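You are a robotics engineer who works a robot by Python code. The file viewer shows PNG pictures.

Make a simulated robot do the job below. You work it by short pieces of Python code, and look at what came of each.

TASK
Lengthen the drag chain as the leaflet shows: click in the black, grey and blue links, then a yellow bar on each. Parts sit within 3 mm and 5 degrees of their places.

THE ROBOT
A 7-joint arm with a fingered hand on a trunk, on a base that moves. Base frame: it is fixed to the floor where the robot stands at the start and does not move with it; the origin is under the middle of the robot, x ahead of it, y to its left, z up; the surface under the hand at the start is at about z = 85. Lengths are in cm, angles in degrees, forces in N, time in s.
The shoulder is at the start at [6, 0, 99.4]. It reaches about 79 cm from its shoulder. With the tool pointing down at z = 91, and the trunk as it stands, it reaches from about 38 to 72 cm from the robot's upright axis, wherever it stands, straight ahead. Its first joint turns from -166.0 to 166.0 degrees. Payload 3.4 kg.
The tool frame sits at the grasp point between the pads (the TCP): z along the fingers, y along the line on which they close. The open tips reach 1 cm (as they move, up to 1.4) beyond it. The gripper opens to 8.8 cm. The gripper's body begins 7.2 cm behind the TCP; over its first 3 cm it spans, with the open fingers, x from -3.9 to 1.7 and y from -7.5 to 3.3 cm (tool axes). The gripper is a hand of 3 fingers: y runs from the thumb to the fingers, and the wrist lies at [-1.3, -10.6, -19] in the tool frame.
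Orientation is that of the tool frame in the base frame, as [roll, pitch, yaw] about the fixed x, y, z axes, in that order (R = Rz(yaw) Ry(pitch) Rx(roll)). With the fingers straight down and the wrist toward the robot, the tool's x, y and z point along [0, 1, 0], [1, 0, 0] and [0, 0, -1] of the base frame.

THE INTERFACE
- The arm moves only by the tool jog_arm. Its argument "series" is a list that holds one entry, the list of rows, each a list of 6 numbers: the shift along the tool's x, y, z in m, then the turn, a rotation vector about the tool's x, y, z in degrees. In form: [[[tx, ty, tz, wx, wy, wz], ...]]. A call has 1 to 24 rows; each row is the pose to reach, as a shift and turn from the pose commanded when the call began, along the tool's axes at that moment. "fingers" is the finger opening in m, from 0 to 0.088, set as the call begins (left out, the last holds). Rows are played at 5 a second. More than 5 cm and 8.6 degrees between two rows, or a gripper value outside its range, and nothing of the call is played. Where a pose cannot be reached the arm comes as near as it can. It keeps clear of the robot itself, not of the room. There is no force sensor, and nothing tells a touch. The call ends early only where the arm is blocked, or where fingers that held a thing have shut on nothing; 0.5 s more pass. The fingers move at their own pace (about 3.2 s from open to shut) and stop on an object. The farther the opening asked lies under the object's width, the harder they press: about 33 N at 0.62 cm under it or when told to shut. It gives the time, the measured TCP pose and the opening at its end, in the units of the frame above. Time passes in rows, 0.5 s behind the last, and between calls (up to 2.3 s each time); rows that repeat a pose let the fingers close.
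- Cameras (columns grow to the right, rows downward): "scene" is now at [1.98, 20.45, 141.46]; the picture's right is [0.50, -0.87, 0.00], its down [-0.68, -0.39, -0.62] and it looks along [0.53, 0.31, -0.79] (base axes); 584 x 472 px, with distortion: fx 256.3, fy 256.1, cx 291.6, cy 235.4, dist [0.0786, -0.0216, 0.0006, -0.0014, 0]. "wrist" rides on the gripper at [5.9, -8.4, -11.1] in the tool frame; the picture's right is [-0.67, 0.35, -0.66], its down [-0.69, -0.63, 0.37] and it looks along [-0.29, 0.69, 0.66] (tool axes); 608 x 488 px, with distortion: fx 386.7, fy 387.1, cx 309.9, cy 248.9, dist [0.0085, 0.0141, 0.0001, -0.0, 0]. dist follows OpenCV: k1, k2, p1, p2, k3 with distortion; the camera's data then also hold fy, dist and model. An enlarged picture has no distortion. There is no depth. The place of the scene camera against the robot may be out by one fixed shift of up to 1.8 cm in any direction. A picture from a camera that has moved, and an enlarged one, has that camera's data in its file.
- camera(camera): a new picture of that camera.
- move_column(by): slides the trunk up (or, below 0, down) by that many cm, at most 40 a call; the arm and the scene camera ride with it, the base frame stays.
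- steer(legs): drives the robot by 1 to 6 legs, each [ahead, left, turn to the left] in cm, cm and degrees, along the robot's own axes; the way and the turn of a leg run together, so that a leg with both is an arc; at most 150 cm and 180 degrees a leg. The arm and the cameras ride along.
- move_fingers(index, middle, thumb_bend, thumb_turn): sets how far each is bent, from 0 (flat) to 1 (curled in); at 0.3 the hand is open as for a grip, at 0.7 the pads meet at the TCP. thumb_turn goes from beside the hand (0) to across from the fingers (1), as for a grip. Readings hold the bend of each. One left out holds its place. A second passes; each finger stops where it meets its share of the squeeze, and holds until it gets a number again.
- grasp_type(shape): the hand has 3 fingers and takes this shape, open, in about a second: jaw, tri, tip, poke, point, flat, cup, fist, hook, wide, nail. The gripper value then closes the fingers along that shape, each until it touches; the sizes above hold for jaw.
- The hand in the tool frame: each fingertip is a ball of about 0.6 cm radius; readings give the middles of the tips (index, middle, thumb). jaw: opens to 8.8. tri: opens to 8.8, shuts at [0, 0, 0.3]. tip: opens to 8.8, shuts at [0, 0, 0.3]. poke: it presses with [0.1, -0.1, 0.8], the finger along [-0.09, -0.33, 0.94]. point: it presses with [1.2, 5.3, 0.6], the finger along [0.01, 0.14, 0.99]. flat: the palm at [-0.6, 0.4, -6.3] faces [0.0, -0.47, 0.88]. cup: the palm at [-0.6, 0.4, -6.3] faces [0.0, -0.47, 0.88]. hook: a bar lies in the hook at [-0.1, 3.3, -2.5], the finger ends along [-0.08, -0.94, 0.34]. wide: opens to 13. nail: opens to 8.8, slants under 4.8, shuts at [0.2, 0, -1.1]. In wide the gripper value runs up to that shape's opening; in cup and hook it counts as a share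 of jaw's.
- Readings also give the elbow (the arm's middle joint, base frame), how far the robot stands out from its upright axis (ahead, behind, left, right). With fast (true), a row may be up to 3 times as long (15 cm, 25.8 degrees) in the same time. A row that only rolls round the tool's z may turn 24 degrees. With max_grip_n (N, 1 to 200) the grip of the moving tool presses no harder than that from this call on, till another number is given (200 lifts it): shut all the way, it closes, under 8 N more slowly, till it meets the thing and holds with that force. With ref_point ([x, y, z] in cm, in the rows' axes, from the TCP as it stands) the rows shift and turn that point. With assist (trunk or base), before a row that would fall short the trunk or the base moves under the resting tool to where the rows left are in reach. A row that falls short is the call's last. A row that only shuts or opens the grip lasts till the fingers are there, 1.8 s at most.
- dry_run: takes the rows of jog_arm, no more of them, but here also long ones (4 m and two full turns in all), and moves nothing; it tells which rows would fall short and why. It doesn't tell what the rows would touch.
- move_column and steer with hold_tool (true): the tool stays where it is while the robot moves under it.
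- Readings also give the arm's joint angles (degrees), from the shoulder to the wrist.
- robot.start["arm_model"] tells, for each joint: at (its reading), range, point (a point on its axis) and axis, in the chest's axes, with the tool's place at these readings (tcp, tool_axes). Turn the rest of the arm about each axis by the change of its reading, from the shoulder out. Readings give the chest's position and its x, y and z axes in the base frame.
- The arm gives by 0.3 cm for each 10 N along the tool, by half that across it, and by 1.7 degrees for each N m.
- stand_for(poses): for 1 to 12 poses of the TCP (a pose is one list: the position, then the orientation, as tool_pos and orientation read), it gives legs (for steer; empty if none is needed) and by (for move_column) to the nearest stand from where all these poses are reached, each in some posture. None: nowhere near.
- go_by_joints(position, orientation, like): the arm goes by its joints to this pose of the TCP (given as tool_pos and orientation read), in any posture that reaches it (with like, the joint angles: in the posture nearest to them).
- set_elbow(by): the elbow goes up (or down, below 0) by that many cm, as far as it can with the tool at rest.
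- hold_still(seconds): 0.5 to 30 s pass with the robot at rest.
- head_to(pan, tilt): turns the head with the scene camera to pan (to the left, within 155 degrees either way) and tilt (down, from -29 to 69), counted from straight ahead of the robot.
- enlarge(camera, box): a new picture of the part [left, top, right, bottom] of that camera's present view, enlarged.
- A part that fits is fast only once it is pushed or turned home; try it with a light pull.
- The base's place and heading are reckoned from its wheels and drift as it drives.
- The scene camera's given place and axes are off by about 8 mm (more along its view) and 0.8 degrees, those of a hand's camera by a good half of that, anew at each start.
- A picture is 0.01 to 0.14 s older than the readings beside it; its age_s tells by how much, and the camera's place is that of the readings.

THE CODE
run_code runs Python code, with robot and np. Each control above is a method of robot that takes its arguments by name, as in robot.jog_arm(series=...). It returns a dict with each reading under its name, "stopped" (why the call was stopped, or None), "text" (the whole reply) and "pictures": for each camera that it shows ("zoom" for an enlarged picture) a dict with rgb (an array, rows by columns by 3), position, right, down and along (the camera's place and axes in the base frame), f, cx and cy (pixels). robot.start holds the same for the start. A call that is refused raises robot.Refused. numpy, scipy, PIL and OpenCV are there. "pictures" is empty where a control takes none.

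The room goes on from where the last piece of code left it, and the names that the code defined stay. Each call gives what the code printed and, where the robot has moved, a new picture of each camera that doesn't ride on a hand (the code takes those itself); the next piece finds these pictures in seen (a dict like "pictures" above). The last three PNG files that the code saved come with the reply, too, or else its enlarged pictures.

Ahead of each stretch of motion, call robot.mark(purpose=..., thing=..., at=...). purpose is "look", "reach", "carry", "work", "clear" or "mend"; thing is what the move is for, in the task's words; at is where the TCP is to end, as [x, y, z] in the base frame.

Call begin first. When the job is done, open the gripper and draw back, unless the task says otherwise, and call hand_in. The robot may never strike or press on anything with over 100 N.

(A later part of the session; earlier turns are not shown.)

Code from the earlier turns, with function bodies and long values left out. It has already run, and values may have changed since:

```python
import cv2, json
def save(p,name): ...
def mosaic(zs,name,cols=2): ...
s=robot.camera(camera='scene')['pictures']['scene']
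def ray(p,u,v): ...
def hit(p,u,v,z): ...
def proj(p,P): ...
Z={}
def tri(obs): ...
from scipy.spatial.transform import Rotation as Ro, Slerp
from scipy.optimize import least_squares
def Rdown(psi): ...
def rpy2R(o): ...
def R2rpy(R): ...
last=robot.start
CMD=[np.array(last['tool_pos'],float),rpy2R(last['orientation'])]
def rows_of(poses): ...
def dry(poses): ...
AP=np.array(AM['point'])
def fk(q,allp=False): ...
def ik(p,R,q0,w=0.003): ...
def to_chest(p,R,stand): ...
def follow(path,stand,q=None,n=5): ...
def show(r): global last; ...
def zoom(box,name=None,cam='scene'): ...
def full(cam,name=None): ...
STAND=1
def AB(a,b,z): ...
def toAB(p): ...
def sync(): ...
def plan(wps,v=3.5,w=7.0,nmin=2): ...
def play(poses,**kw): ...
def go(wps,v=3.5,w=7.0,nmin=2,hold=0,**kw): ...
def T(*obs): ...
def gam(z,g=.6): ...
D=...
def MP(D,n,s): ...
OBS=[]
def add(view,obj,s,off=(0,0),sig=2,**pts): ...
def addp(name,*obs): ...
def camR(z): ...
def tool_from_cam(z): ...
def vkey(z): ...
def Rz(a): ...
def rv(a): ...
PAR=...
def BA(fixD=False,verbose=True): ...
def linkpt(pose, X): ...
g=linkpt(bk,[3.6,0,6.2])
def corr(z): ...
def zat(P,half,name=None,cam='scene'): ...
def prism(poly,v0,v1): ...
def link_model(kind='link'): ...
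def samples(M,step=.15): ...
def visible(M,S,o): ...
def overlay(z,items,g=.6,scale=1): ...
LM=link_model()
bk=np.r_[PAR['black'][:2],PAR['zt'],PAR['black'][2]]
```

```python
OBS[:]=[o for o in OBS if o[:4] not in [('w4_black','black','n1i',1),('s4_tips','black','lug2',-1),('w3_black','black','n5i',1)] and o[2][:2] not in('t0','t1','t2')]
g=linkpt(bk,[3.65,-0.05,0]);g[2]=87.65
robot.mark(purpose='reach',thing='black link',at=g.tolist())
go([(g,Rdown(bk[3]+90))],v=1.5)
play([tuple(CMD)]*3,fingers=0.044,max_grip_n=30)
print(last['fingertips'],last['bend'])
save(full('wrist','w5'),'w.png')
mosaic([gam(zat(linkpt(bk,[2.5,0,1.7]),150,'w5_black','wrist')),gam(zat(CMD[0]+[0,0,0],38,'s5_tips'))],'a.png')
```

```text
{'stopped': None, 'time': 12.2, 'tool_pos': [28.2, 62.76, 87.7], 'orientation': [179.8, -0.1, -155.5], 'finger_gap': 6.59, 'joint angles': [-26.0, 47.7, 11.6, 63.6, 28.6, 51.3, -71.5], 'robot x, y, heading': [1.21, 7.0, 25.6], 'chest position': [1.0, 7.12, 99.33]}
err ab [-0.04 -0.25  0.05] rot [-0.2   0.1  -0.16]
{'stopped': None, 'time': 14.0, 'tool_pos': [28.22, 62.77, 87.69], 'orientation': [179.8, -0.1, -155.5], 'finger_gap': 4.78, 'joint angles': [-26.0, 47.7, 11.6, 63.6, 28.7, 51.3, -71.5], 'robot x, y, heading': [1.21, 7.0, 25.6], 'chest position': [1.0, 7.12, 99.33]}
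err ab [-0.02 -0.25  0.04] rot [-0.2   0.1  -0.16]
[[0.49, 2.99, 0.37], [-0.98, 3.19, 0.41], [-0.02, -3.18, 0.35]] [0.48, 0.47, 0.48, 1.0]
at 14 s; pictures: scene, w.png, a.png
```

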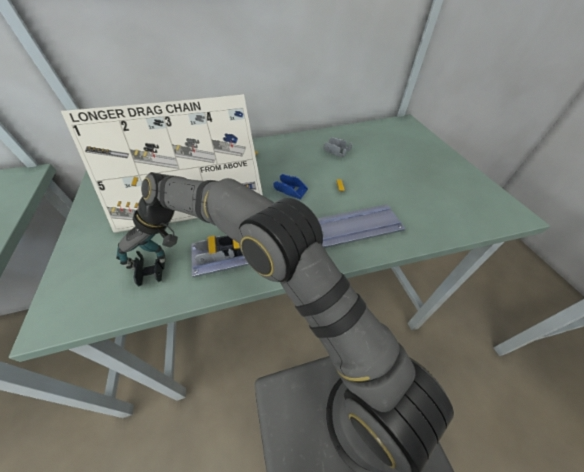

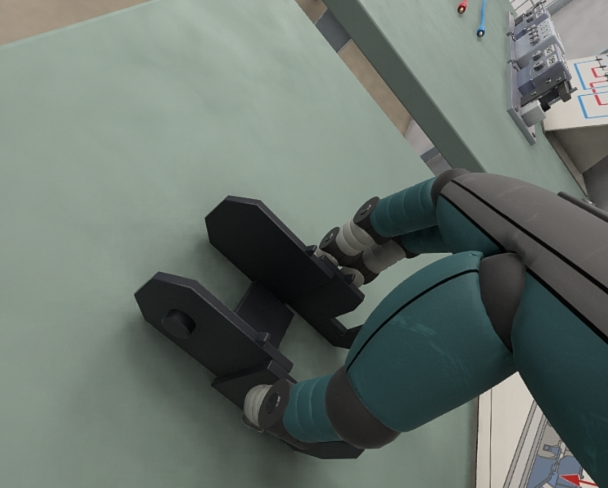

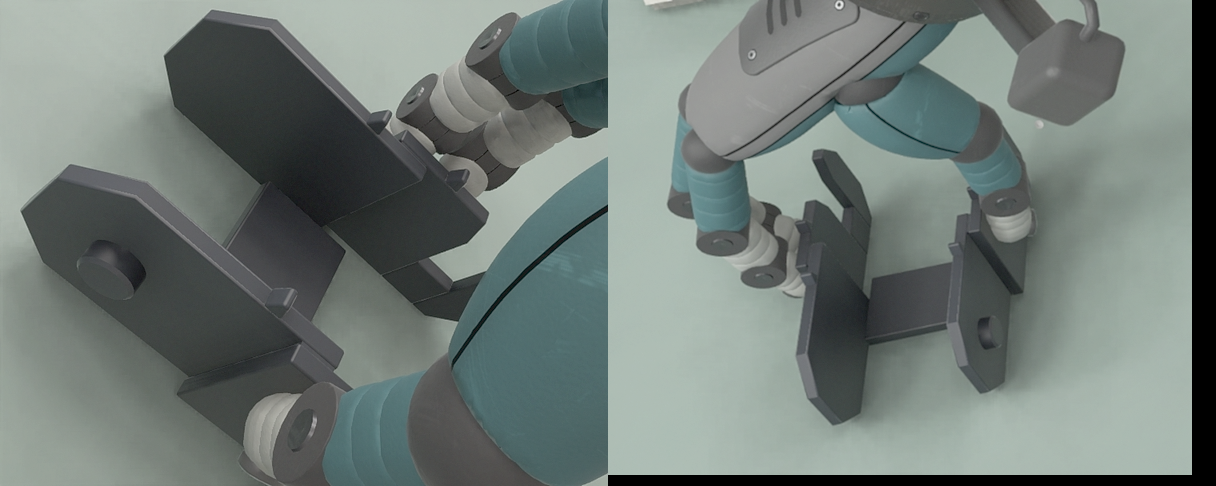

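```python
from scipy.ndimage import map_coordinates, gaussian_filter
def pinproj(zc,X):
    Xc=(X-zc['position'])@np.array([zc['right'],zc['down'],zc['along']]).T
    return np.stack([zc['f']*Xc[:,0]/Xc[:,2]+zc['cx'],zc['f']*Xc[:,1]/Xc[:,2]+zc['cy']],1)
def edgefit(views,M,t,R,free=(0,1,2,3,4,5),radii=(14,9,6,4,3,3),occ=(),sel=None,masks={},show_=True):
    t=np.array(t,float);R=R.copy();S0,T0=samples(M,.08);free=list(free)
    if sel is not None: k=sel(S0);S0,T0=S0[k],T0[k]
    ims={v:gaussian_filter(gam(Z[v]).astype(float),(1,1,0)) for v in views};ZC={v:corr(Z[v]) for v in views}
    for rad in radii:
        data=[]
        for v in views:
            zc=ZC[v];im=ims[v];k=visible(M,S0,R.T@(zc['position']-t));X=t+S0@R.T
            for M2,t2,R2 in occ: k&=visible(M2,(X-t2)@R2,R2.T@(zc['position']-t2))
            S=S0[k];p=pinproj(zc,t+S@R.T);tn=pinproj(zc,t+(S+.01*T0[k])@R.T)-p;tn/=np.linalg.norm(tn,axis=1)[:,None];nn=np.stack([-tn[:,1],tn[:,0]],1)
            ok=(p[:,0]>4)&(p[:,1]>4)&(p[:,0]<im.shape[1]-5)&(p[:,1]<im.shape[0]-5)
            for poly in masks.get(v,[]): ok&=np.array([cv2.pointPolygonTest(np.array(poly,np.float32),(float(a),float(b)),False)<0 for a,b in p])
            S,p,nn=S[ok],p[ok],nn[ok]
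            if not len(S): continue
            ds=np.arange(-rad-.5,rad+.6,.5);q=p[:,None]+ds[None,:,None]*nn[:,None]
            pr=np.stack([map_coordinates(im[...,c],[q[...,1],q[...,0]],order=1,mode='nearest') for c in range(3)],-1)
            gr=np.linalg.norm(pr[:,2:]-pr[:,:-2],axis=2);d_=ds[1:-1]
            pk=np.zeros_like(gr,bool);pk[:,1:-1]=(gr[:,1:-1]>=gr[:,:-2])&(gr[:,1:-1]>=gr[:,2:])
            sc=np.where(pk,np.sqrt(gr)*np.exp(-.5*(d_/rad)**2),0);j=sc.argmax(1);g_=np.where(sc.max(1)>0,gr[np.arange(len(j)),j],0)
            mid=pr[:,len(ds)//2];teal=(mid[:,1]-mid[:,0]>25)&(abs(mid[:,2]-mid[:,1])<15)&(mid[:,2]-mid[:,0]>28)
            ok=(g_>3)&~teal
            data.append((zc,S[ok],nn[ok],(p+d_[j][:,None]*nn)[ok],np.minimum(g_[ok]/15,1)))
        c=t+R@S0.mean(0)
        def upd(x):
            y=np.zeros(6);y[free]=x;Q=rv(y[3:]);return c+Q@(t-c)+y[:3],Q@R
        def f(x):
            t_,R_=upd(x);return np.concatenate([((pinproj(zc,t_+S@R_.T)-q)*nn).sum(1)*w for zc,S,nn,q,w in data])
        r=least_squares(f,np.zeros(len(free)),loss='cauchy',f_scale=max(1,rad/4));t,R=upd(r.x)
    if show_: print('n',len(r.fun),'med',np.median(abs(r.fun)).round(2),'ab',toAB(t),'rpy',R2rpy(R))
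    return t,R
def clickfit(obs,t,R):
    def f(x): return np.concatenate([pinproj(corr(Z[v]),(t+x[:3]+rv(x[3:])@R@(MP(D,n,s_) if isinstance(n,str) else np.array(n)))[None])[0]-[u,w] for v,n,s_,u,w in obs]+[x*.1])
    r=least_squares(f,np.zeros(6));print('click rms',np.sqrt((r.fun**2).mean()));return t+r.x[:3],rv(r.x[3:])@R
t,R=clickfit([('w5_black','n2i',-1,71,165),('w5_black','n3i',-1,147,183),('w5_black','n1o',-1,21,211),('w5_black','n2o',1,212,10),('w5_black','g0i',1,383,274),('w5_black','n4i',-1,344,353),('w5_black','o0o',-1,177,392),('w5_black','lug2',1,464,175)],bk[:3],Rz(bk[3]))
t,R=edgefit(['w5_black'],LM,t,R,radii=(6,4,3,3))
tp,tR=tool_from_cam(Z['w5_black']);Gt,GR=tR.T@(t-tp),tR.T@R
print('in tool',Gt,R2rpy(GR),toAB(bk[:3]))
t2,R2=edgefit(['s5_tips'],LM,t,R,radii=(8,6,4,3,3))
mosaic([overlay(Z[n],[(LM,t,R,(255,255,0))]) for n in('w5_black','s5_tips')],'a.png')
```

```text
click rms 0.8167939959222691
n 947 med 0.51 ab [48.53 44.61 84.97] rpy [-0.66  0.12 24.88]
in tool [3.63 0.02 2.68] [179.36  -0.06 179.64] [48.71 45.05 84.89]
n 1150 med 0.51 ab [48.41 44.66 85.2 ] rpy [-0.82 -0.2  24.52]
at 14 s; pictures: a.png
```

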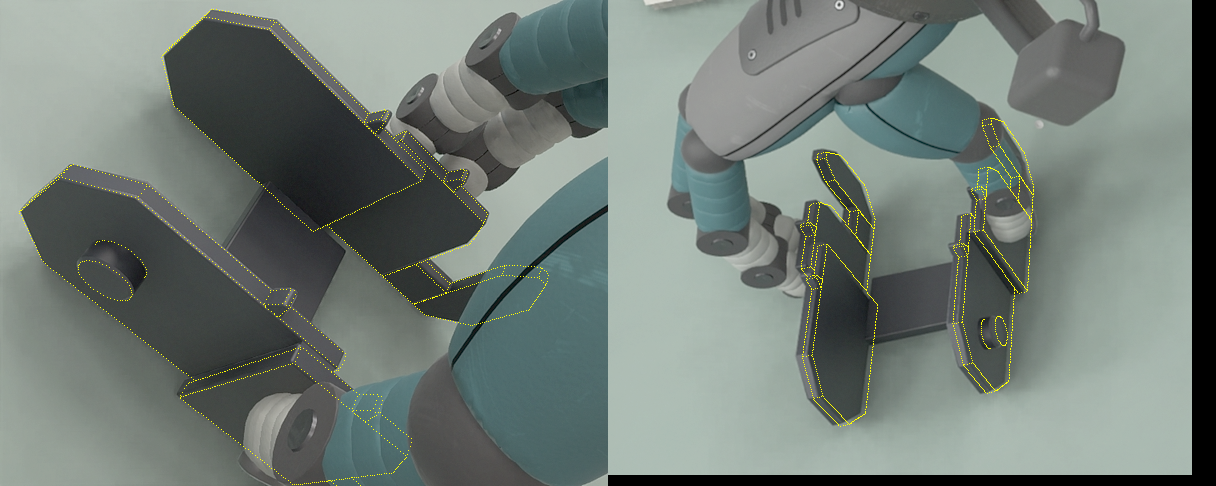

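```python
CH=(PAR['chain'][:3].copy(),Rz(PAR['chain'][3]))   # pose of link 5
def tool_for(t,R): 
    Rt=R@GR.T;return t-Rt@Gt,Rt
def slot(k,dw=0,du=0,dv=0): return CH[0]+CH[1]@np.array([(k-5)*D['P']+du,dv,dw]),CH[1]
p1,R1=tool_for(*slot(6,4.5));print(toAB(p1),R2rpy(R1))
robot.mark(purpose='carry',thing='black link',at=p1.tolist())
a0=toAB(CMD[0]);a1=toAB(p1)
ps=plan([(CMD[0]+[0,0,4],CMD[1]),(AB(51.5,a0[1]-5,96),Rdown(106)),(AB(a1[0],a1[1]+4,96.5),Rdown(30)),(p1,R1)],v=3.6,w=7)
r=robot.dry_run(series=[rows_of(ps)]);print(len(ps),r['text'])
if 'would fall short' not in r['text']: play(ps)
```

```text
[51.75 -1.49 92.86] [179.36   0.06 114.66]
18 every row is in reach
fingertips at the last pose, as now bent (base frame): [[50.0, 22.4, 92.5], [50.8, 21.1, 92.5], [44.6, 19.3, 92.5]]
{'stopped': None, 'time': 19.2, 'tool_pos': [47.59, 20.57, 92.89], 'orientation': [179.5, 0.2, 114.7], 'finger_gap': 4.66, 'joint angles': [3.0, 1.6, -12.8, 120.5, 23.9, 23.2, -34.3], 'robot x, y, heading': [1.21, 7.0, 25.6], 'chest position': [1.0, 6.99, 99.39]}
err ab [ 0.07 -0.26  0.03] rot [ 0.14 -0.14 -0.05]
at 19 s; pictures: scene
```

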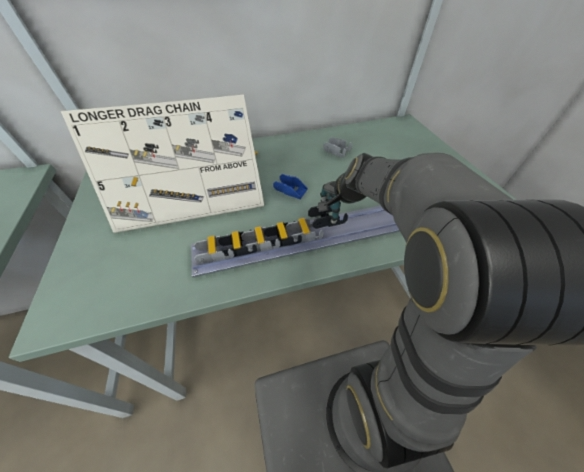

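```python
save(full('wrist','w6'),'w.png')
mosaic([gam(zoom([110,185,410,425],'w6_held','wrist')),gam(zat(slot(6,1.5,-1)[0],150,'w6_ch','wrist')),gam(zat(slot(6,4)[0],36,'s6'))],'a.png')
```

```text
at 19 s; pictures: w.png, a.png
```

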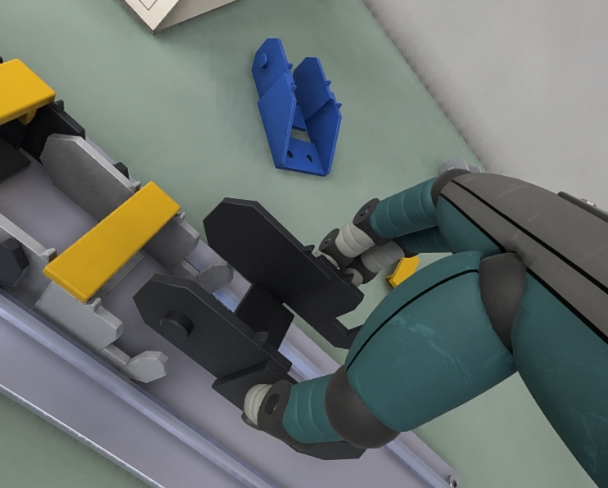

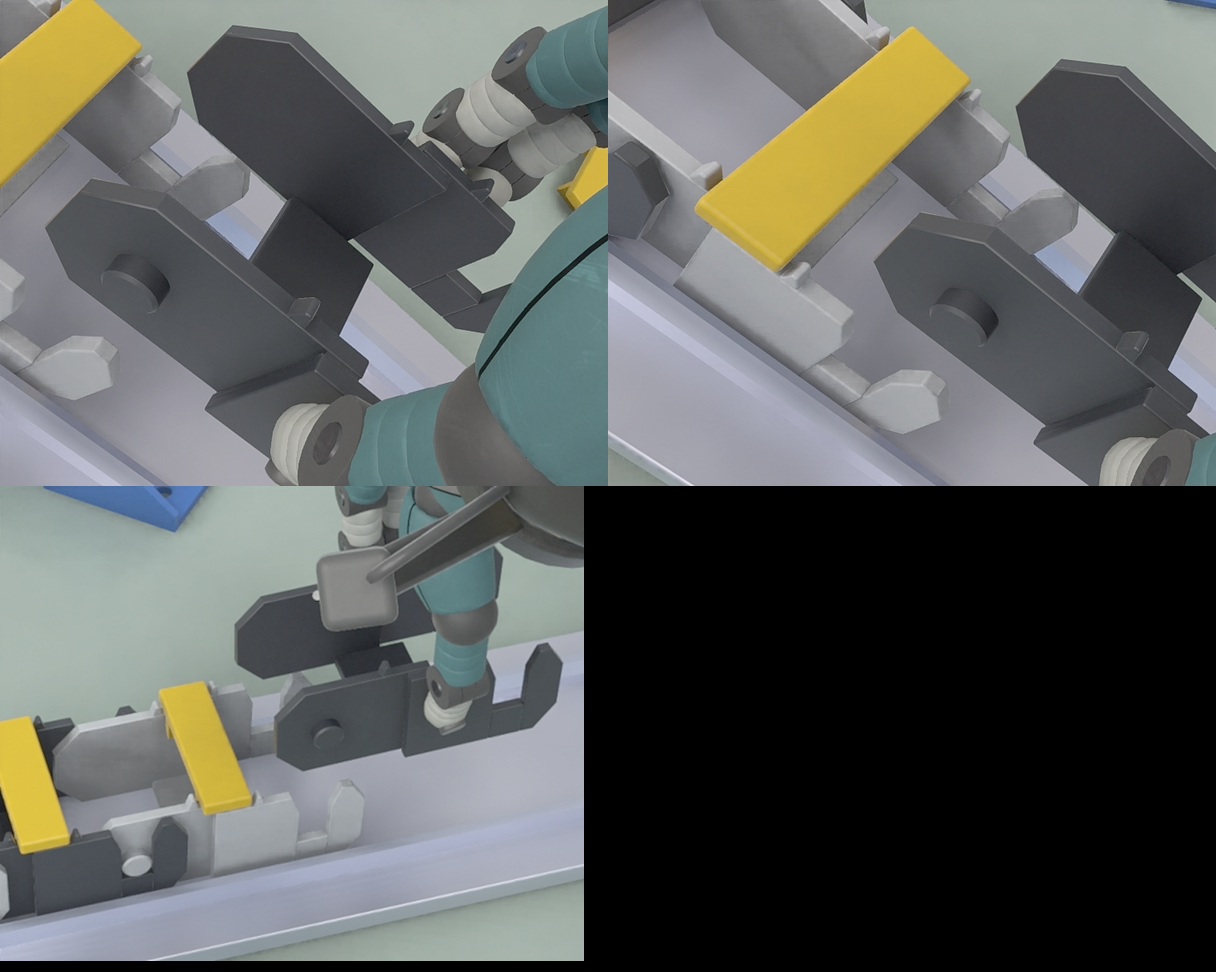

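```python
def bar_model(legs=True):
    w,L,T_=D['BW']-.01,D['BL']-.01,D['BT']-.02
    M=[prism([(-w,0),(-w,T_),(w,T_),(w,0)],-L,L)]
    return M
BM=bar_model();UB=(D['ul1']+D['ul2'])/2
def barpose(t,R): return t+R@[UB,0,D['H']],R
def held(z):
    tp,tR=tool_from_cam(z);return tp+tR@Gt,tR@GR
def rel(tc,Rc,th,Rh,nom):
    print('REL offset(u,v,w)',Rc.T@(th-tc)-nom,'rot',Ro.from_matrix(Rc.T@Rh).as_rotvec(degrees=True))
th,Rh=edgefit(['w6_held','w6_ch'],LM,*held(Z['w6']),radii=(8,6,4,3,3))
tc,Rc=edgefit(['w6_ch','w6_held'],LM,*CH,occ=[(LM,th,Rh),(BM,*barpose(*CH)),(LM,*slot(4))])
rel(tc,Rc,th,Rh,[D['P'],0,0])
ths,Rhs=edgefit(['s6'],LM,th,Rh,radii=(8,6,4,3,3),free=(0,1,3,4,5),masks={'s6':[[(310,60),(600,0),(500,130),(490,250),(420,250),(420,150),(315,150)]]})
tcs,Rcs=edgefit(['s6'],LM,tc,Rc,occ=[(LM,th,Rh),(BM,*barpose(*CH)),(LM,*slot(4))],radii=(8,6,4,3,3),free=(0,1,5))
rel(tcs,Rcs,ths,Rhs,[D['P'],0,0])
mosaic([overlay(Z[n],[(LM,th,Rh,(255,255,0)),(LM,tc,Rc,(255,0,0))]) for n in('w6_held','w6_ch','s6')],'a.png')
```

```text
n 1455 med 0.5 ab [51.78  1.89 89.88] rpy [ -0.86  -2.41 -65.23]
n 1388 med 0.58 ab [51.78  8.25 85.66] rpy [ -0.57   0.24 -65.05]
REL offset(u,v,w) [0.31 0.   4.25] rot [-0.29 -2.65 -0.21]
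n 722 med 0.5 ab [51.87  1.87 89.91] rpy [ -0.53  -2.07 -65.45]
n 976 med 0.68 ab [51.84  8.23 85.66] rpy [ -0.57   0.24 -64.9 ]
REL offset(u,v,w) [0.3  0.01 4.27] rot [ 0.03 -2.3  -0.58]
at 19 s; pictures: a.png
```

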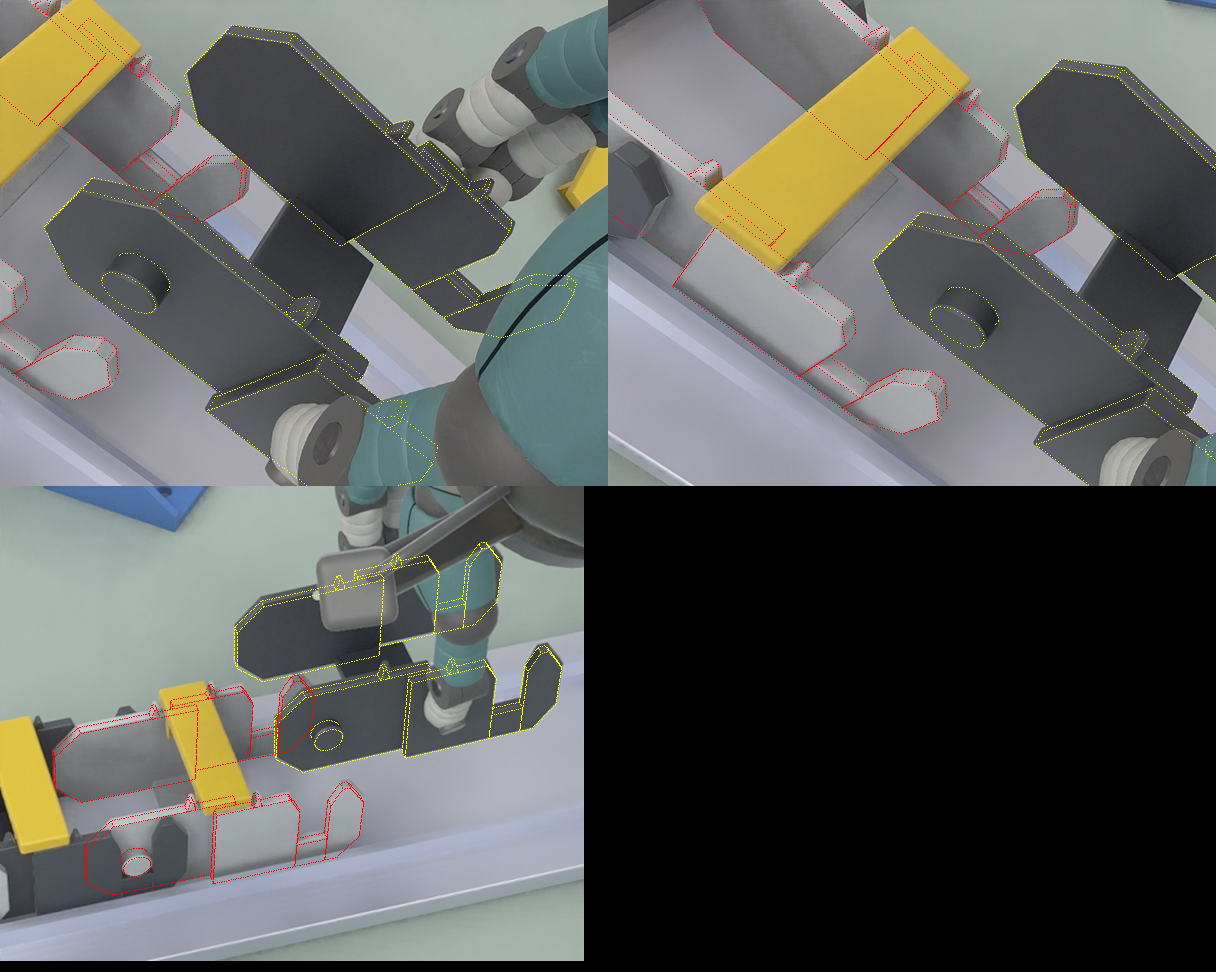

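```python
def servo(th,Rh,td,Rd):
    Q=Rd@Rh.T;return td+Q@(CMD[0]-th),Q@CMD[1]
def want(tc,Rc,dw,pitch=0,du=0,dv=0):
    Rl=Rz(R2rpy(Rc)[2]);pin=tc+Rc@[D['P'],0,D['H']/2]+Rl@[du,dv,dw];Rd=Rc@rv([0,pitch,0])
    return pin-Rd@[0,0,D['H']/2],Rd
tp,tR=tool_from_cam(Z['w6']);Gt,GR=tR.T@(th-tp),tR.T@Rh
p,R=servo(th,Rh,*want(tc,Rc,2.4,-1.5));print(toAB(p))
robot.mark(purpose='carry',thing='black link',at=p.tolist())
go([(p+[0,0,1.4],R),(p,R)],v=.7)
```

```text
[51.7  -1.27 90.94]
{'stopped': None, 'time': 20.6, 'tool_pos': [47.33, 20.84, 90.89], 'orientation': [179.1, -1.1, 114.7], 'finger_gap': 4.6, 'joint angles': [4.1, 3.6, -12.3, 122.3, 33.3, 20.6, -43.0], 'robot x, y, heading': [1.21, 7.0, 25.6], 'chest position': [0.99, 6.99, 99.39]}
err ab [-0.   -0.12 -0.05] rot [ 0.02 -0.    0.16]
at 21 s; pictures: scene
```

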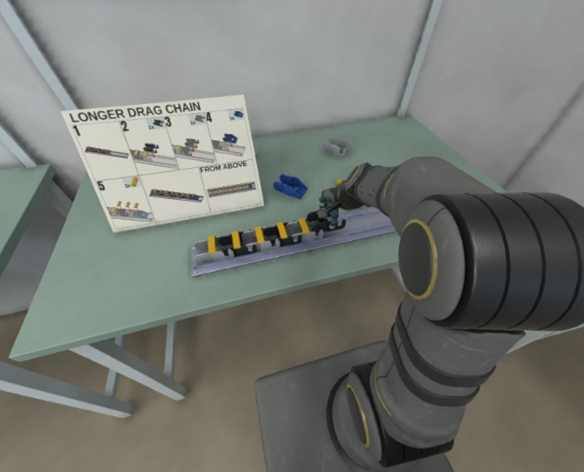

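```python
def measure(tag,k,Mh=None,prev=None,scene=True):
    Mh=Mh or LM;prev=prev or slot(k-1)
    full('wrist',tag);zoom([110,185,410,425],tag+'h','wrist');zat(prev[0]+prev[1]@[4.5,0,1.7],150,tag+'c','wrist')
    h0=held(Z[tag]);oc=[(LM,prev[0]-prev[1]@[D['P'],0,0],prev[1])]+([(BM,*barpose(*prev))] if k==6 else [])
    th,Rh=edgefit([tag+'h',tag+'c'],Mh,*h0,occ=[(LM,*prev)])
    tc,Rc=edgefit([tag+'h',tag+'c'],LM,*prev,occ=[(Mh,th,Rh)]+oc)
    print('PIN offset',Rc.T@(th+Rh@[0,0,D['H']/2]-tc)-[D['P'],0,D['H']/2],'rot',Ro.from_matrix(Rc.T@Rh).as_rotvec(degrees=True))
    tp,tR=tool_from_cam(Z[tag]);print('in tool',tR.T@(th-tp),R2rpy(tR.T@Rh))
    pin=prev[0]+prev[1]@[D['P'],-D['vp'],D['H']/2]
    mosaic([overlay(Z[n],[(Mh,th,Rh,(255,255,0)),(LM,tc,Rc,(255,0,0))]) for n in(tag+'h',tag+'c')]+[gam(zat(pin,60,tag+'p','wrist')),gam(zat(prev[0]+prev[1]@[D['P']+2,0,2],30,tag+'s'))],'a.png')
    return th,Rh,tc,Rc
th,Rh,tc,Rc=measure('w7',6,prev=(tc,Rc))
```

```text
n 1433 med 0.5 ab [51.8   2.28 88.25] rpy [ -0.24   0.6  -65.05]
n 1278 med 0.5 ab [51.79  8.3  85.73] rpy [ -0.65   0.27 -64.87]
PIN offset [-0.02 -0.01  2.55] rot [ 0.41  0.33 -0.17]
in tool [3.6  0.01 2.78] [178.9    0.55 179.79]
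at 21 s; pictures: a.png
```

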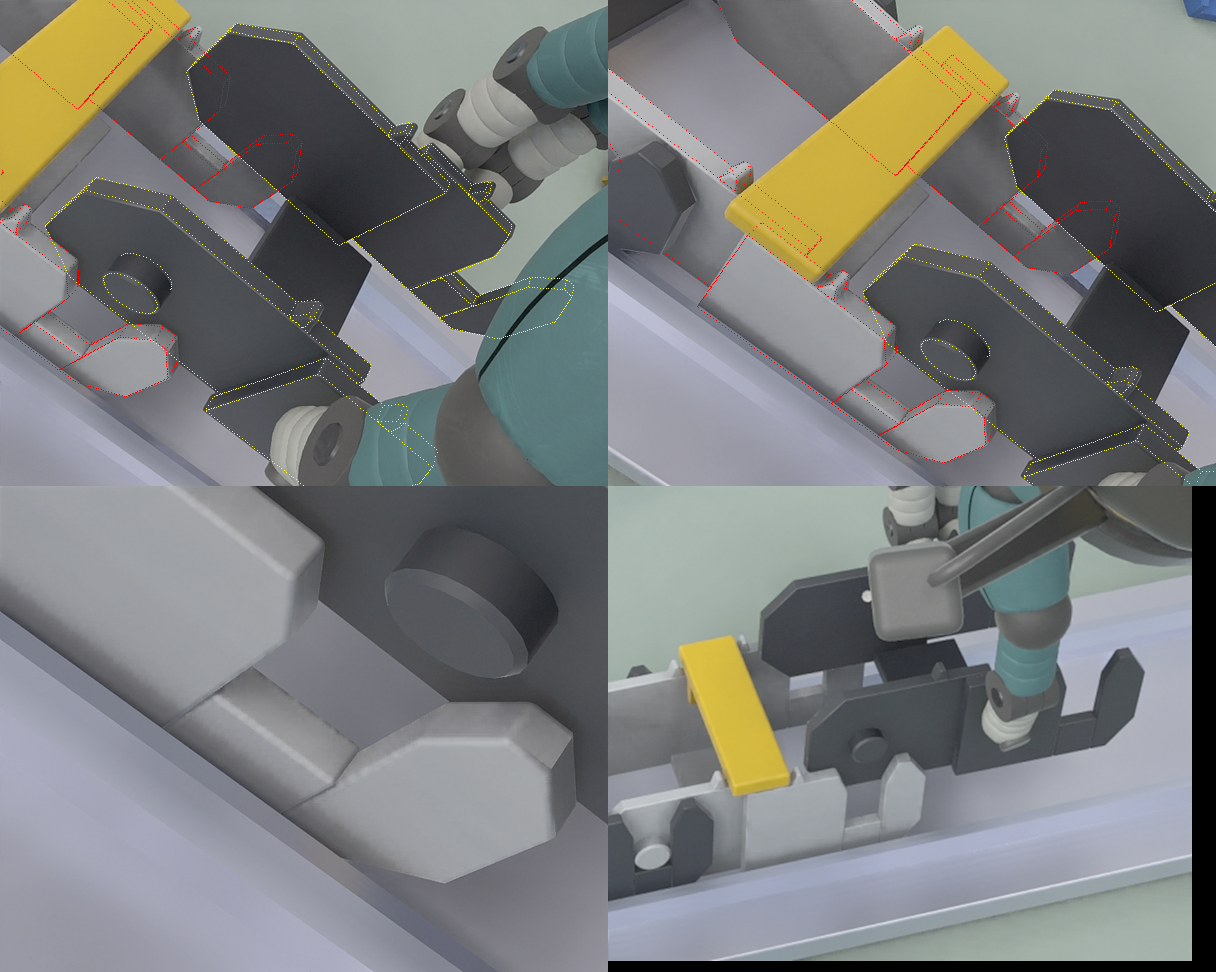

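```python
p,R=servo(th,Rh,*want(tc,Rc,-0.4,-0.7));print(toAB(p),R2rpy(R))
p0,R=servo(th,Rh,*want(tc,Rz(-65.0),0,-0.5));print(toAB(p0),R2rpy(R))
robot.mark(purpose='work',thing='black link',at=(p0-[0,0,.4]).tolist())
play([(p0+[0,0,d],R) for d in(2.2,1.7,1.2,.8,.45,.15,-.1,-.3,-.4)])
print(last['fingertips'])
th,Rh,tc,Rc=measure('w8',6,prev=(tc,Rc))
```

```text
[51.7  -1.26 88.05] [179.48  -0.07 115.04]
[51.65 -1.25 88.48] [178.83   0.   114.92]
{'stopped': None, 'time': 22.7, 'tool_pos': [47.39, 20.71, 88.38], 'orientation': [178.7, 0.0, 115.2], 'finger_gap': 4.65, 'joint angles': [6.0, 6.6, -10.0, 124.3, 42.3, 15.9, -53.0], 'robot x, y, heading': [1.21, 7.0, 25.6], 'chest position': [0.89, 7.07, 99.4]}
err ab [ 0.05 -0.28  0.3 ] rot [-0.13  0.01 -0.28]
[[0.41, 3.02, 0.4], [-0.96, 3.01, 0.29], [-0.05, -3.08, 0.2]]
n 1287 med 0.49 ab [51.8   2.19 85.75] rpy [ -0.58   0.06 -64.62]
n 880 med 0.53 ab [51.88  8.2  85.78] rpy [  0.18  -0.14 -65.05]
PIN offset [-0.03 -0.02 -0.05] rot [-0.76  0.2   0.43]
in tool [3.63 0.01 2.7 ] [178.22  -0.04 179.76]
at 23 s; pictures: scene, a.png
```

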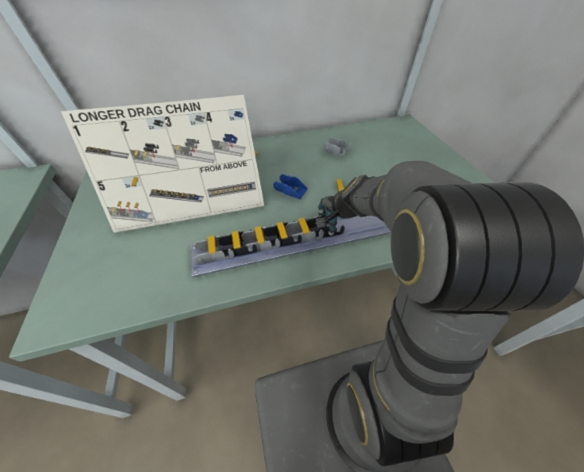

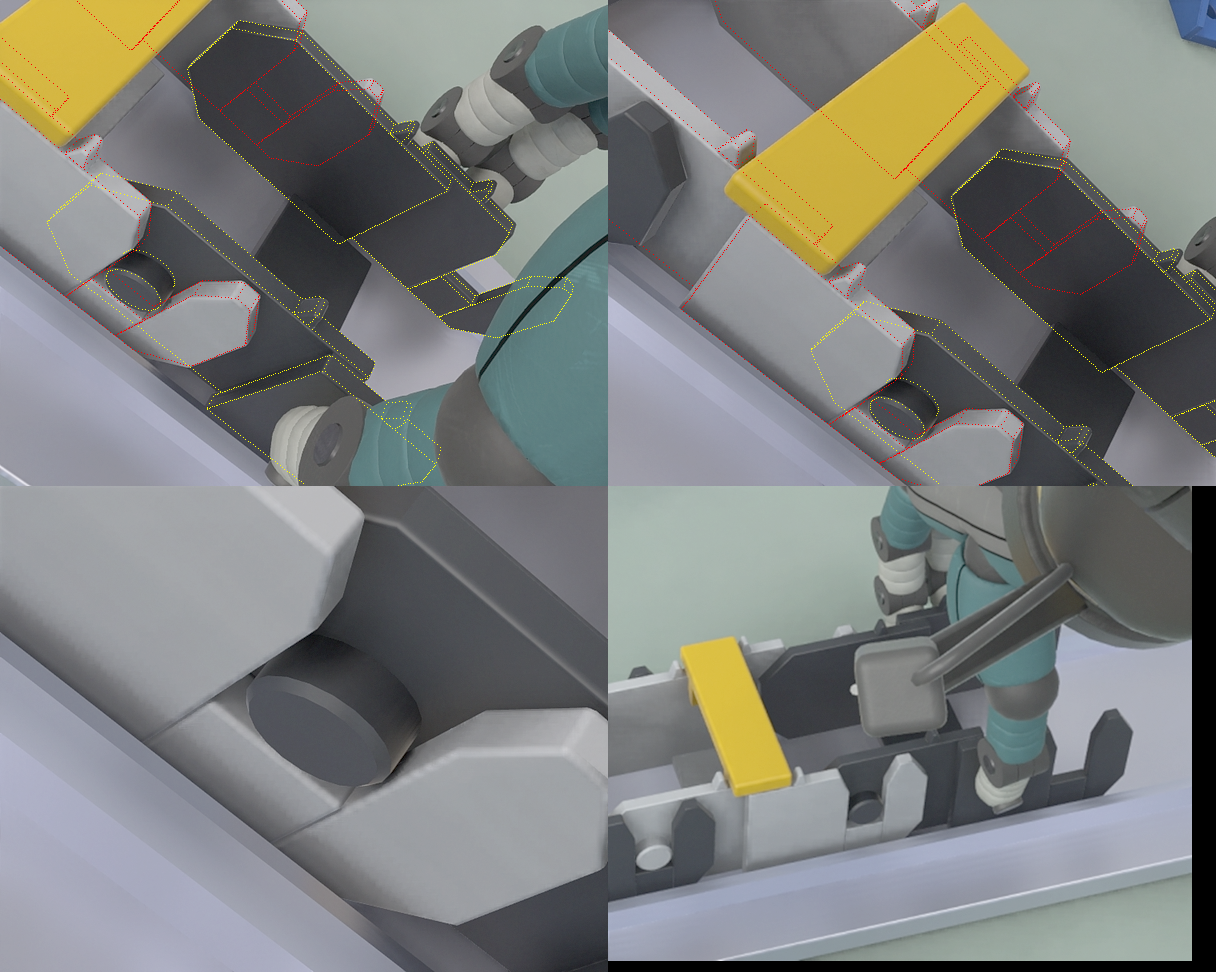

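```python
robot.mark(purpose='work',thing='black link',at=(p0+[0,0,.35]).tolist())
play([(p0+[0,0,d],R) for d in(0,.2,.35)])
print(last['fingertips'])
th,Rh,tc,Rc=measure('w9',6,prev=(tc,Rc))
```

```text
{'stopped': None, 'time': 23.8, 'tool_pos': [47.27, 20.91, 88.68], 'orientation': [179.0, -0.1, 115.3], 'finger_gap': 4.6, 'joint angles': [5.6, 6.2, -10.4, 124.2, 40.6, 16.5, -51.3], 'robot x, y, heading': [1.21, 7.0, 25.6], 'chest position': [1.0, 7.11, 99.23]}
err ab [ 0.02 -0.05 -0.15] rot [ 0.17  0.11 -0.38]
[[0.54, 2.92, 0.36], [-0.96, 3.01, 0.29], [-0.07, -3.17, 0.34]]
n 1337 med 0.47 ab [51.71  2.23 85.69] rpy [ -0.54  -0.12 -64.74]
n 932 med 0.51 ab [51.8   8.23 85.71] rpy [  0.19  -0.15 -65.18]
PIN offset [-0.04 -0.02 -0.03] rot [-0.72  0.03  0.43]
in tool [3.6  0.02 2.86] [178.48   0.12 179.87]
at 24 s; pictures: scene, a.png
```

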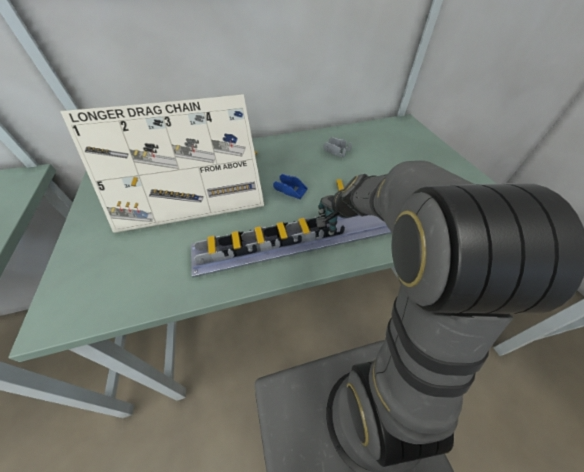

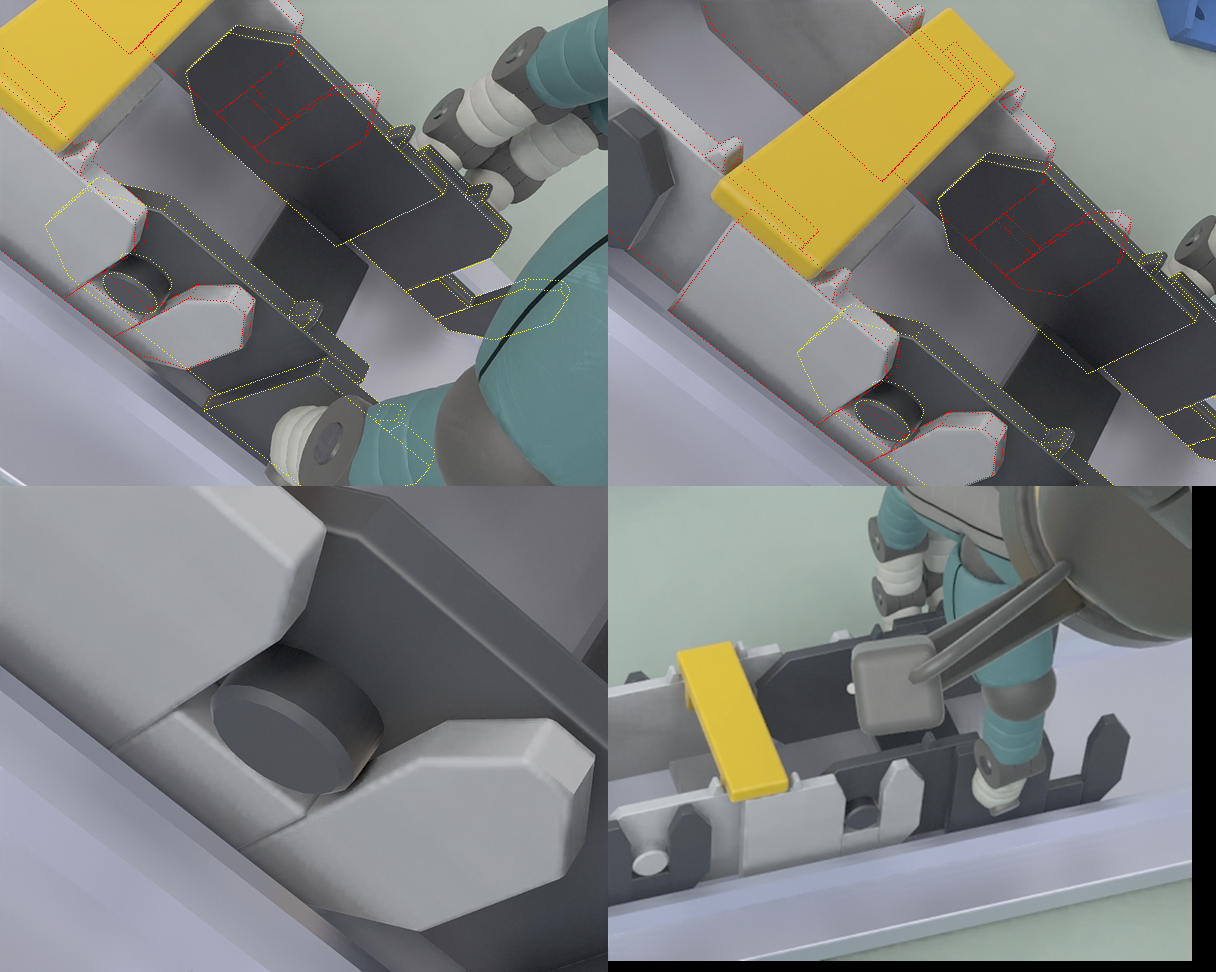

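```python
def corr0(z):
    z=corr(z)
    if z['stand']==0:
        s_=PAR['st0'];Q=Rz(s_[2]);z.update(position=Q@z['position']+[s_[0],s_[1],0],right=Q@z['right'],down=Q@z['down'],along=Q@z['along'])
    return z
ZT=85.0
def H_(n,u,v,z): return toAB(hit(corr0(Z[n]),u,v,z))
print('robot',toAB([1.1,7.1,0]))
for z in (20,30,40,50,60,70,80): print(z,H_('s1',256,380,z),H_('s1',386,341,z))
print('table',H_('s3',10,356,ZT),H_('s3',547,227,ZT),H_('s3',409,115,ZT),H_('s3',260,134,ZT))
print('grey',H_('grey',1066-584,711-475,ZT+3.48),H_('grey',956-584,780-475,ZT+3.48),H_('grey',808-584,677-475,ZT+3.87),H_('grey',903-584,622-475,ZT+3.87))
print('blue',H_('s1_blue',806-608,184,ZT+3.87),H_('s1_blue',879-608,98,ZT+3.87),H_('s1_blue',868-608,214,ZT+3.87),H_('s1_blue',951-608,110,ZT+3.87))
print('bar1',[H_('w1_bar1',u,v-486,ZT+1.3) for u,v in((369,603),(420,666),(247,858),(190,789))])
print('bar2',[H_('w1_bars',u,v,ZT+1.3) for u,v in((421,215),(463,231),(500,372),(455,357))])
print('bar3',[H_('w1_bars',u,v,ZT+1.3) for u,v in((254,50),(259,92),(223,70))])
Z['s0']=dict(s,cam='scene',stand=0)
def T(*obs):
    X,e=tri([(corr0(Z[n]),u,v) for n,u,v in obs]);print(toAB(X),e);return X
print('leaflet');T(('s0',336.5,85),('s1',244.5,94.5));T(('s0',173,78.5),('s1',61.5,111));print(toAB(PAR['leafB']),toAB(PAR['leafC']),H_('s1',264,206,ZT+.3),H_('s1',112,232,ZT+.3))
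mosaic([zoom([235,320,455,472]),zoom([420,210,584,380]),zoom([0,280,220,440]),zoom([310,127,360,167],'s9_grey')],'b.png')
```

```text
robot [4.03 5.95 0.  ]
20 [35.05 28.88 20.  ] [ 34.9  -29.96  20.  ]
30 [32.8  28.15 30.  ] [ 32.67 -25.81  30.  ]
40 [30.56 27.42 40.  ] [ 30.44 -21.65  40.  ]
50 [28.32 26.69 50.  ] [ 28.21 -17.49  50.  ]
60 [26.07 25.96 60.  ] [ 25.98 -13.33  60.  ]
70 [23.83 25.23 70.  ] [23.74 -9.17 70.  ]
80 [21.58 24.5  80.  ] [21.51 -5.01 80.  ]
table [38.41 69.06 85.  ] [ 37.14 -59.64  85.  ] [106.32 -60.24  85.  ] [109.9   6.4  85. ]
grey [ 88.26 -24.07  88.48] [ 84.84 -20.27  88.48] [ 88.79 -17.05  88.87] [ 91.67 -20.31  88.87]
blue [71.72  6.07 88.87] [74.84  3.19 88.87] [70.03  4.77 88.87] [73.77  1.4  88.87]
bar1 [array([ 71.7, -12.3,  86.3]), array([ 71.42, -13.8 ,  86.3 ]), array([ 66.13, -12.71,  86.3 ]), array([ 66.42, -11.2 ,  86.3 ])]
bar2 [array([97.92, 15.01, 86.3 ]), array([99.04, 14.04, 86.3 ]), array([95.42, 10.03, 86.3 ]), array([94.24, 11.08, 86.3 ])]
bar3 [array([97.23, 21.12, 86.3 ]), array([95.98, 19.99, 86.3 ]), array([95.4 , 20.89, 86.3 ])]
leaflet
[ 71.43  14.16 115.57] [0.09, 0.09]
[ 79.95  54.2  112.29] [0.01, 0.01]
[86.57 13.27 85.02] [67.3  14.31 85.99] [66.58 13.53 85.3 ] [67.35 55.89 85.3 ]
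at 24 s; pictures: b.png
```

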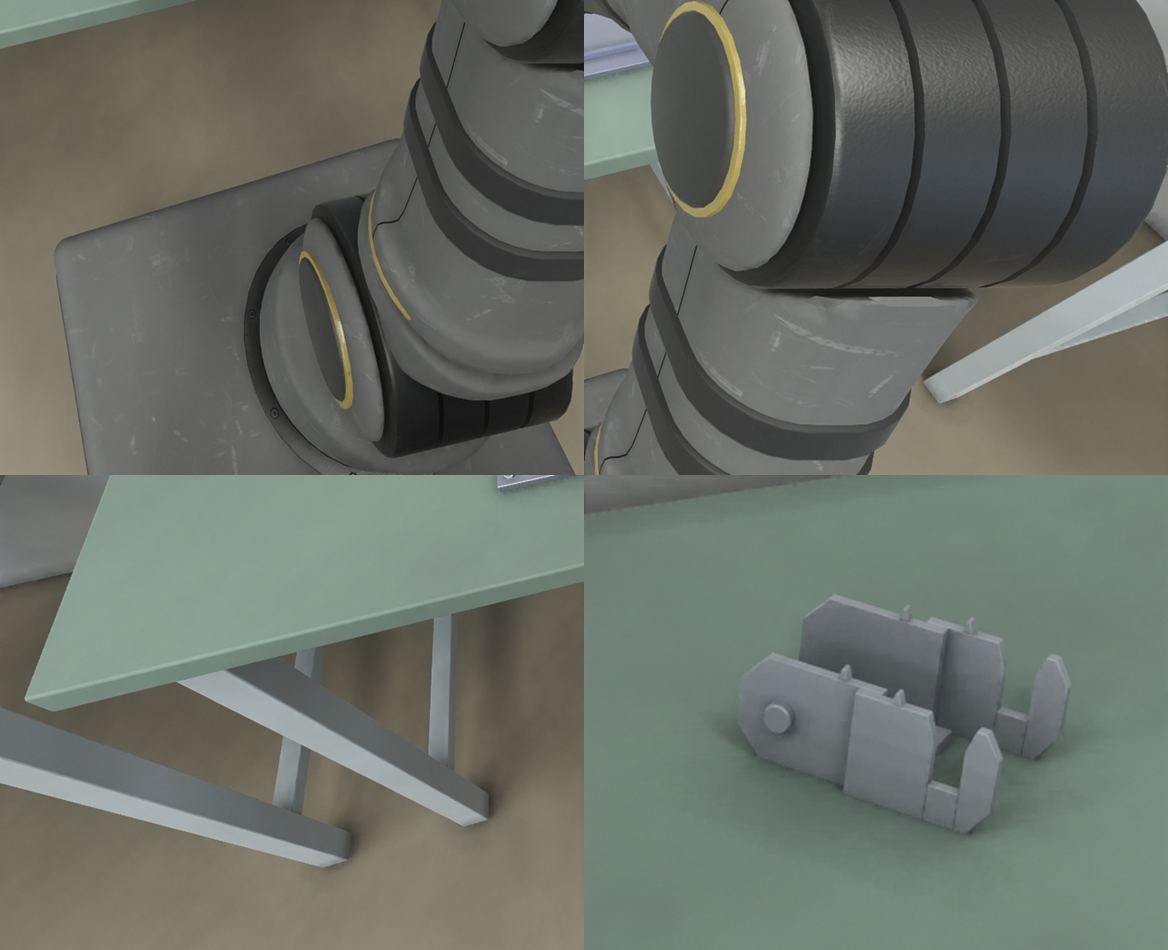

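```python
CH=(tc.copy(),Rz(-65.0));CH[0][2]=85.72
t,R=clickfit([('s9_grey','tip',1,1057-584,657-475),('s9_grey','tip',-1,987-584,731-475),('s9_grey','lug1',-1,846-584,666-475),('s9_grey','lug1',1,908-584,607-475),('s9_grey','pin',-1,776-584,719-475),('s9_grey','o0o',-1,845-584,792-475)],AB(91.6,-17.4,85),Rz(-111))
t[2]=ZT;t=hit(corr(Z['s9_grey']),*pinproj(corr(Z['s9_grey']),t[None])[0],ZT)
def planarfit(obs,t,yaw):
    def f(x): return np.concatenate([pinproj(corr(Z[v]),(t+[x[0],x[1],0]+Rz(yaw+x[2])@(MP(D,n,s_) if isinstance(n,str) else np.array(n)))[None])[0]-[u,w] for v,n,s_,u,w in obs])
    r=least_squares(f,np.zeros(3));print('click rms',np.sqrt((r.fun**2).mean()));return t+[r.x[0],r.x[1],0],Rz(yaw+r.x[2])
GY=planarfit([('s9_grey','tip',1,1057-584,657-475),('s9_grey','tip',-1,987-584,731-475),('s9_grey','lug1',-1,846-584,666-475),('s9_grey','lug1',1,908-584,607-475),('s9_grey','pin',-1,776-584,719-475),('s9_grey','o0o',-1,845-584,792-475)],AB(91.6,-17.4,ZT),-111)
GY=edgefit(['s9_grey'],LM,*GY,free=(0,1,5),radii=(4,3))
print(H_('s3',449,468,84),H_('s3',431,443,84),H_('s3',256,380,84))
def followP(path,stand,q=None,n=4,pr=True):
    q=np.array(last['joint angles']) if q is None else q
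    for (p0,R0),(p1,R1) in zip(path[:-1],path[1:]):
        sl=Slerp([0,1],Ro.from_matrix([R0,R1]))
        for t in np.linspace(0,1,n+1)[1:]:
            q,e=ik(*to_chest(np.array(p0)*(1-t)+np.array(p1)*t,sl(t).as_matrix(),stand),q)
        if pr: print(toAB(p1),q.round(0),round(e,2))
    return q,e
def chest_tool(q,stand):
    p,R=fk(q);Rh=Rz(stand[2]);return Rh@p+[stand[0],stand[1],stand[3]],Rh@R
def grasp_link(L,dz=0,tilt=0,u=3.65):
    return L[0]+L[1]@[u,0,2.7+dz],L[1]@np.diag([-1.,1,-1])@rv([0,tilt,0])
for a,b,tilt in ((18,-12,0),(17.5,-12,8),(17,-12,12)):
    st=(*AB(a,b,0)[:2],25.3,99.4);print(a,b,tilt)
    followP([chest_tool(np.array(last['joint angles']),st),grasp_link(GY,4,tilt),grasp_link(GY,0,tilt)],st)
print(max(np.linalg.norm(fk([0,0,0,q,0,0,0],True)[2][5]-AP[1]) for q in range(0,40)))
```

```text
click rms 0.2277711167646668
click rms 1.2631604663557525
n 1274 med 0.5 ab [ 91.66 -17.41  85.  ] rpy [   0.      0.   -113.07]
[ 1.18 -3.14 84.  ] [ 4.45 -2.27 84.  ] [20.8  24.24 84.  ]
18 -12 0
[ 88.93 -19.83  91.7 ] [ -5.  73. -48.  15.  20.  69.  46.] 0.31
[ 88.93 -19.83  87.7 ] [ -8.  75. -48.  22.  20.  63.  47.] 0.0
17.5 -12 8
[ 88.93 -19.83  91.7 ] [-12.  65. -48.  35.  24.  55.  43.] 0.01
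[ 88.93 -19.83  87.7 ] [-14.  67. -47.  41.  25.  49.  44.] 0.0
17 -12 12
[ 88.93 -19.83  91.7 ] [-12.  64. -47.  40.  27.  51.  42.] 0.01
[ 88.93 -19.83  87.7 ] [-14.  65. -46.  45.  27.  45.  42.] 0.0
57.51265334726054
at 24 s; pictures: none, as the robot has not moved
```

```python
p=AB(55,-2,97)
robot.mark(purpose='clear',thing='black link',at=p.tolist())
ps=[tuple(CMD)]*2+plan([(CMD[0]+[0,0,3.5],CMD[1]),(p,Rdown(12))],v=2.5)
play(ps,fingers=0.068)
def drive(a,b,h=25.3):
    global STAND
    c=np.array(last['chest position']);ax=np.array(last['chest axes']);h0=np.degrees(np.arctan2(ax[0][1],ax[0][0]))
    turn=h-h0 if abs(h-h0)>1.5 else 0
    d=Rz(h0+turn/2).T@(AB(a,b,0)-[c[0],c[1],0]);r=robot.steer(legs=[[float(d[0]),float(d[1]),float(turn)]]);show(r);sync();STAND+=1
    print('chest ab',toAB(r['chest position']),r['stands out']);return r
if last['finger_gap']>6.2:
    zat(slot(6,1.7,3)[0],40,'s10');zat(slot(6,1.7,3)[0],110,'w10','wrist');mosaic([gam(Z['s10']),gam(Z['w10'])],'a.png')
    robot.mark(purpose='reach',thing='grey link',at=AB(68.5,-20,97).tolist())
    drive(17.5,-12)
    save(full('wrist','w11'),'w.png')
```

```text
{'stopped': None, 'time': 26.7, 'tool_pos': [50.69, 21.66, 96.97], 'orientation': [-179.8, -0.2, 102.4], 'finger_gap': 6.79, 'joint angles': [-0.8, 4.5, -12.8, 108.7, 0.5, 30.1, 1.2], 'robot x, y, heading': [1.21, 7.0, 25.6], 'chest position': [0.96, 7.11, 99.24]}
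err ab [ 0.08 -0.08 -0.03] rot [ 0.2  0.2 -0.4]
{'stopped': None, 'time': 28.6, 'tool_pos': [70.51, 11.5, 96.97], 'orientation': [-179.8, -0.2, 102.5], 'finger_gap': 6.79, 'joint angles': [-0.8, 4.4, -12.8, 108.9, 0.6, 30.0, 1.1], 'robot x, y, heading': [20.63, -3.18, 25.6], 'chest position': [20.91, -3.21, 99.31]}
chest ab [ 17.53 -11.84  99.31] [57.1, 27.3, 27.6, 26.1]
at 29 s; pictures: scene, a.png, w.png
```

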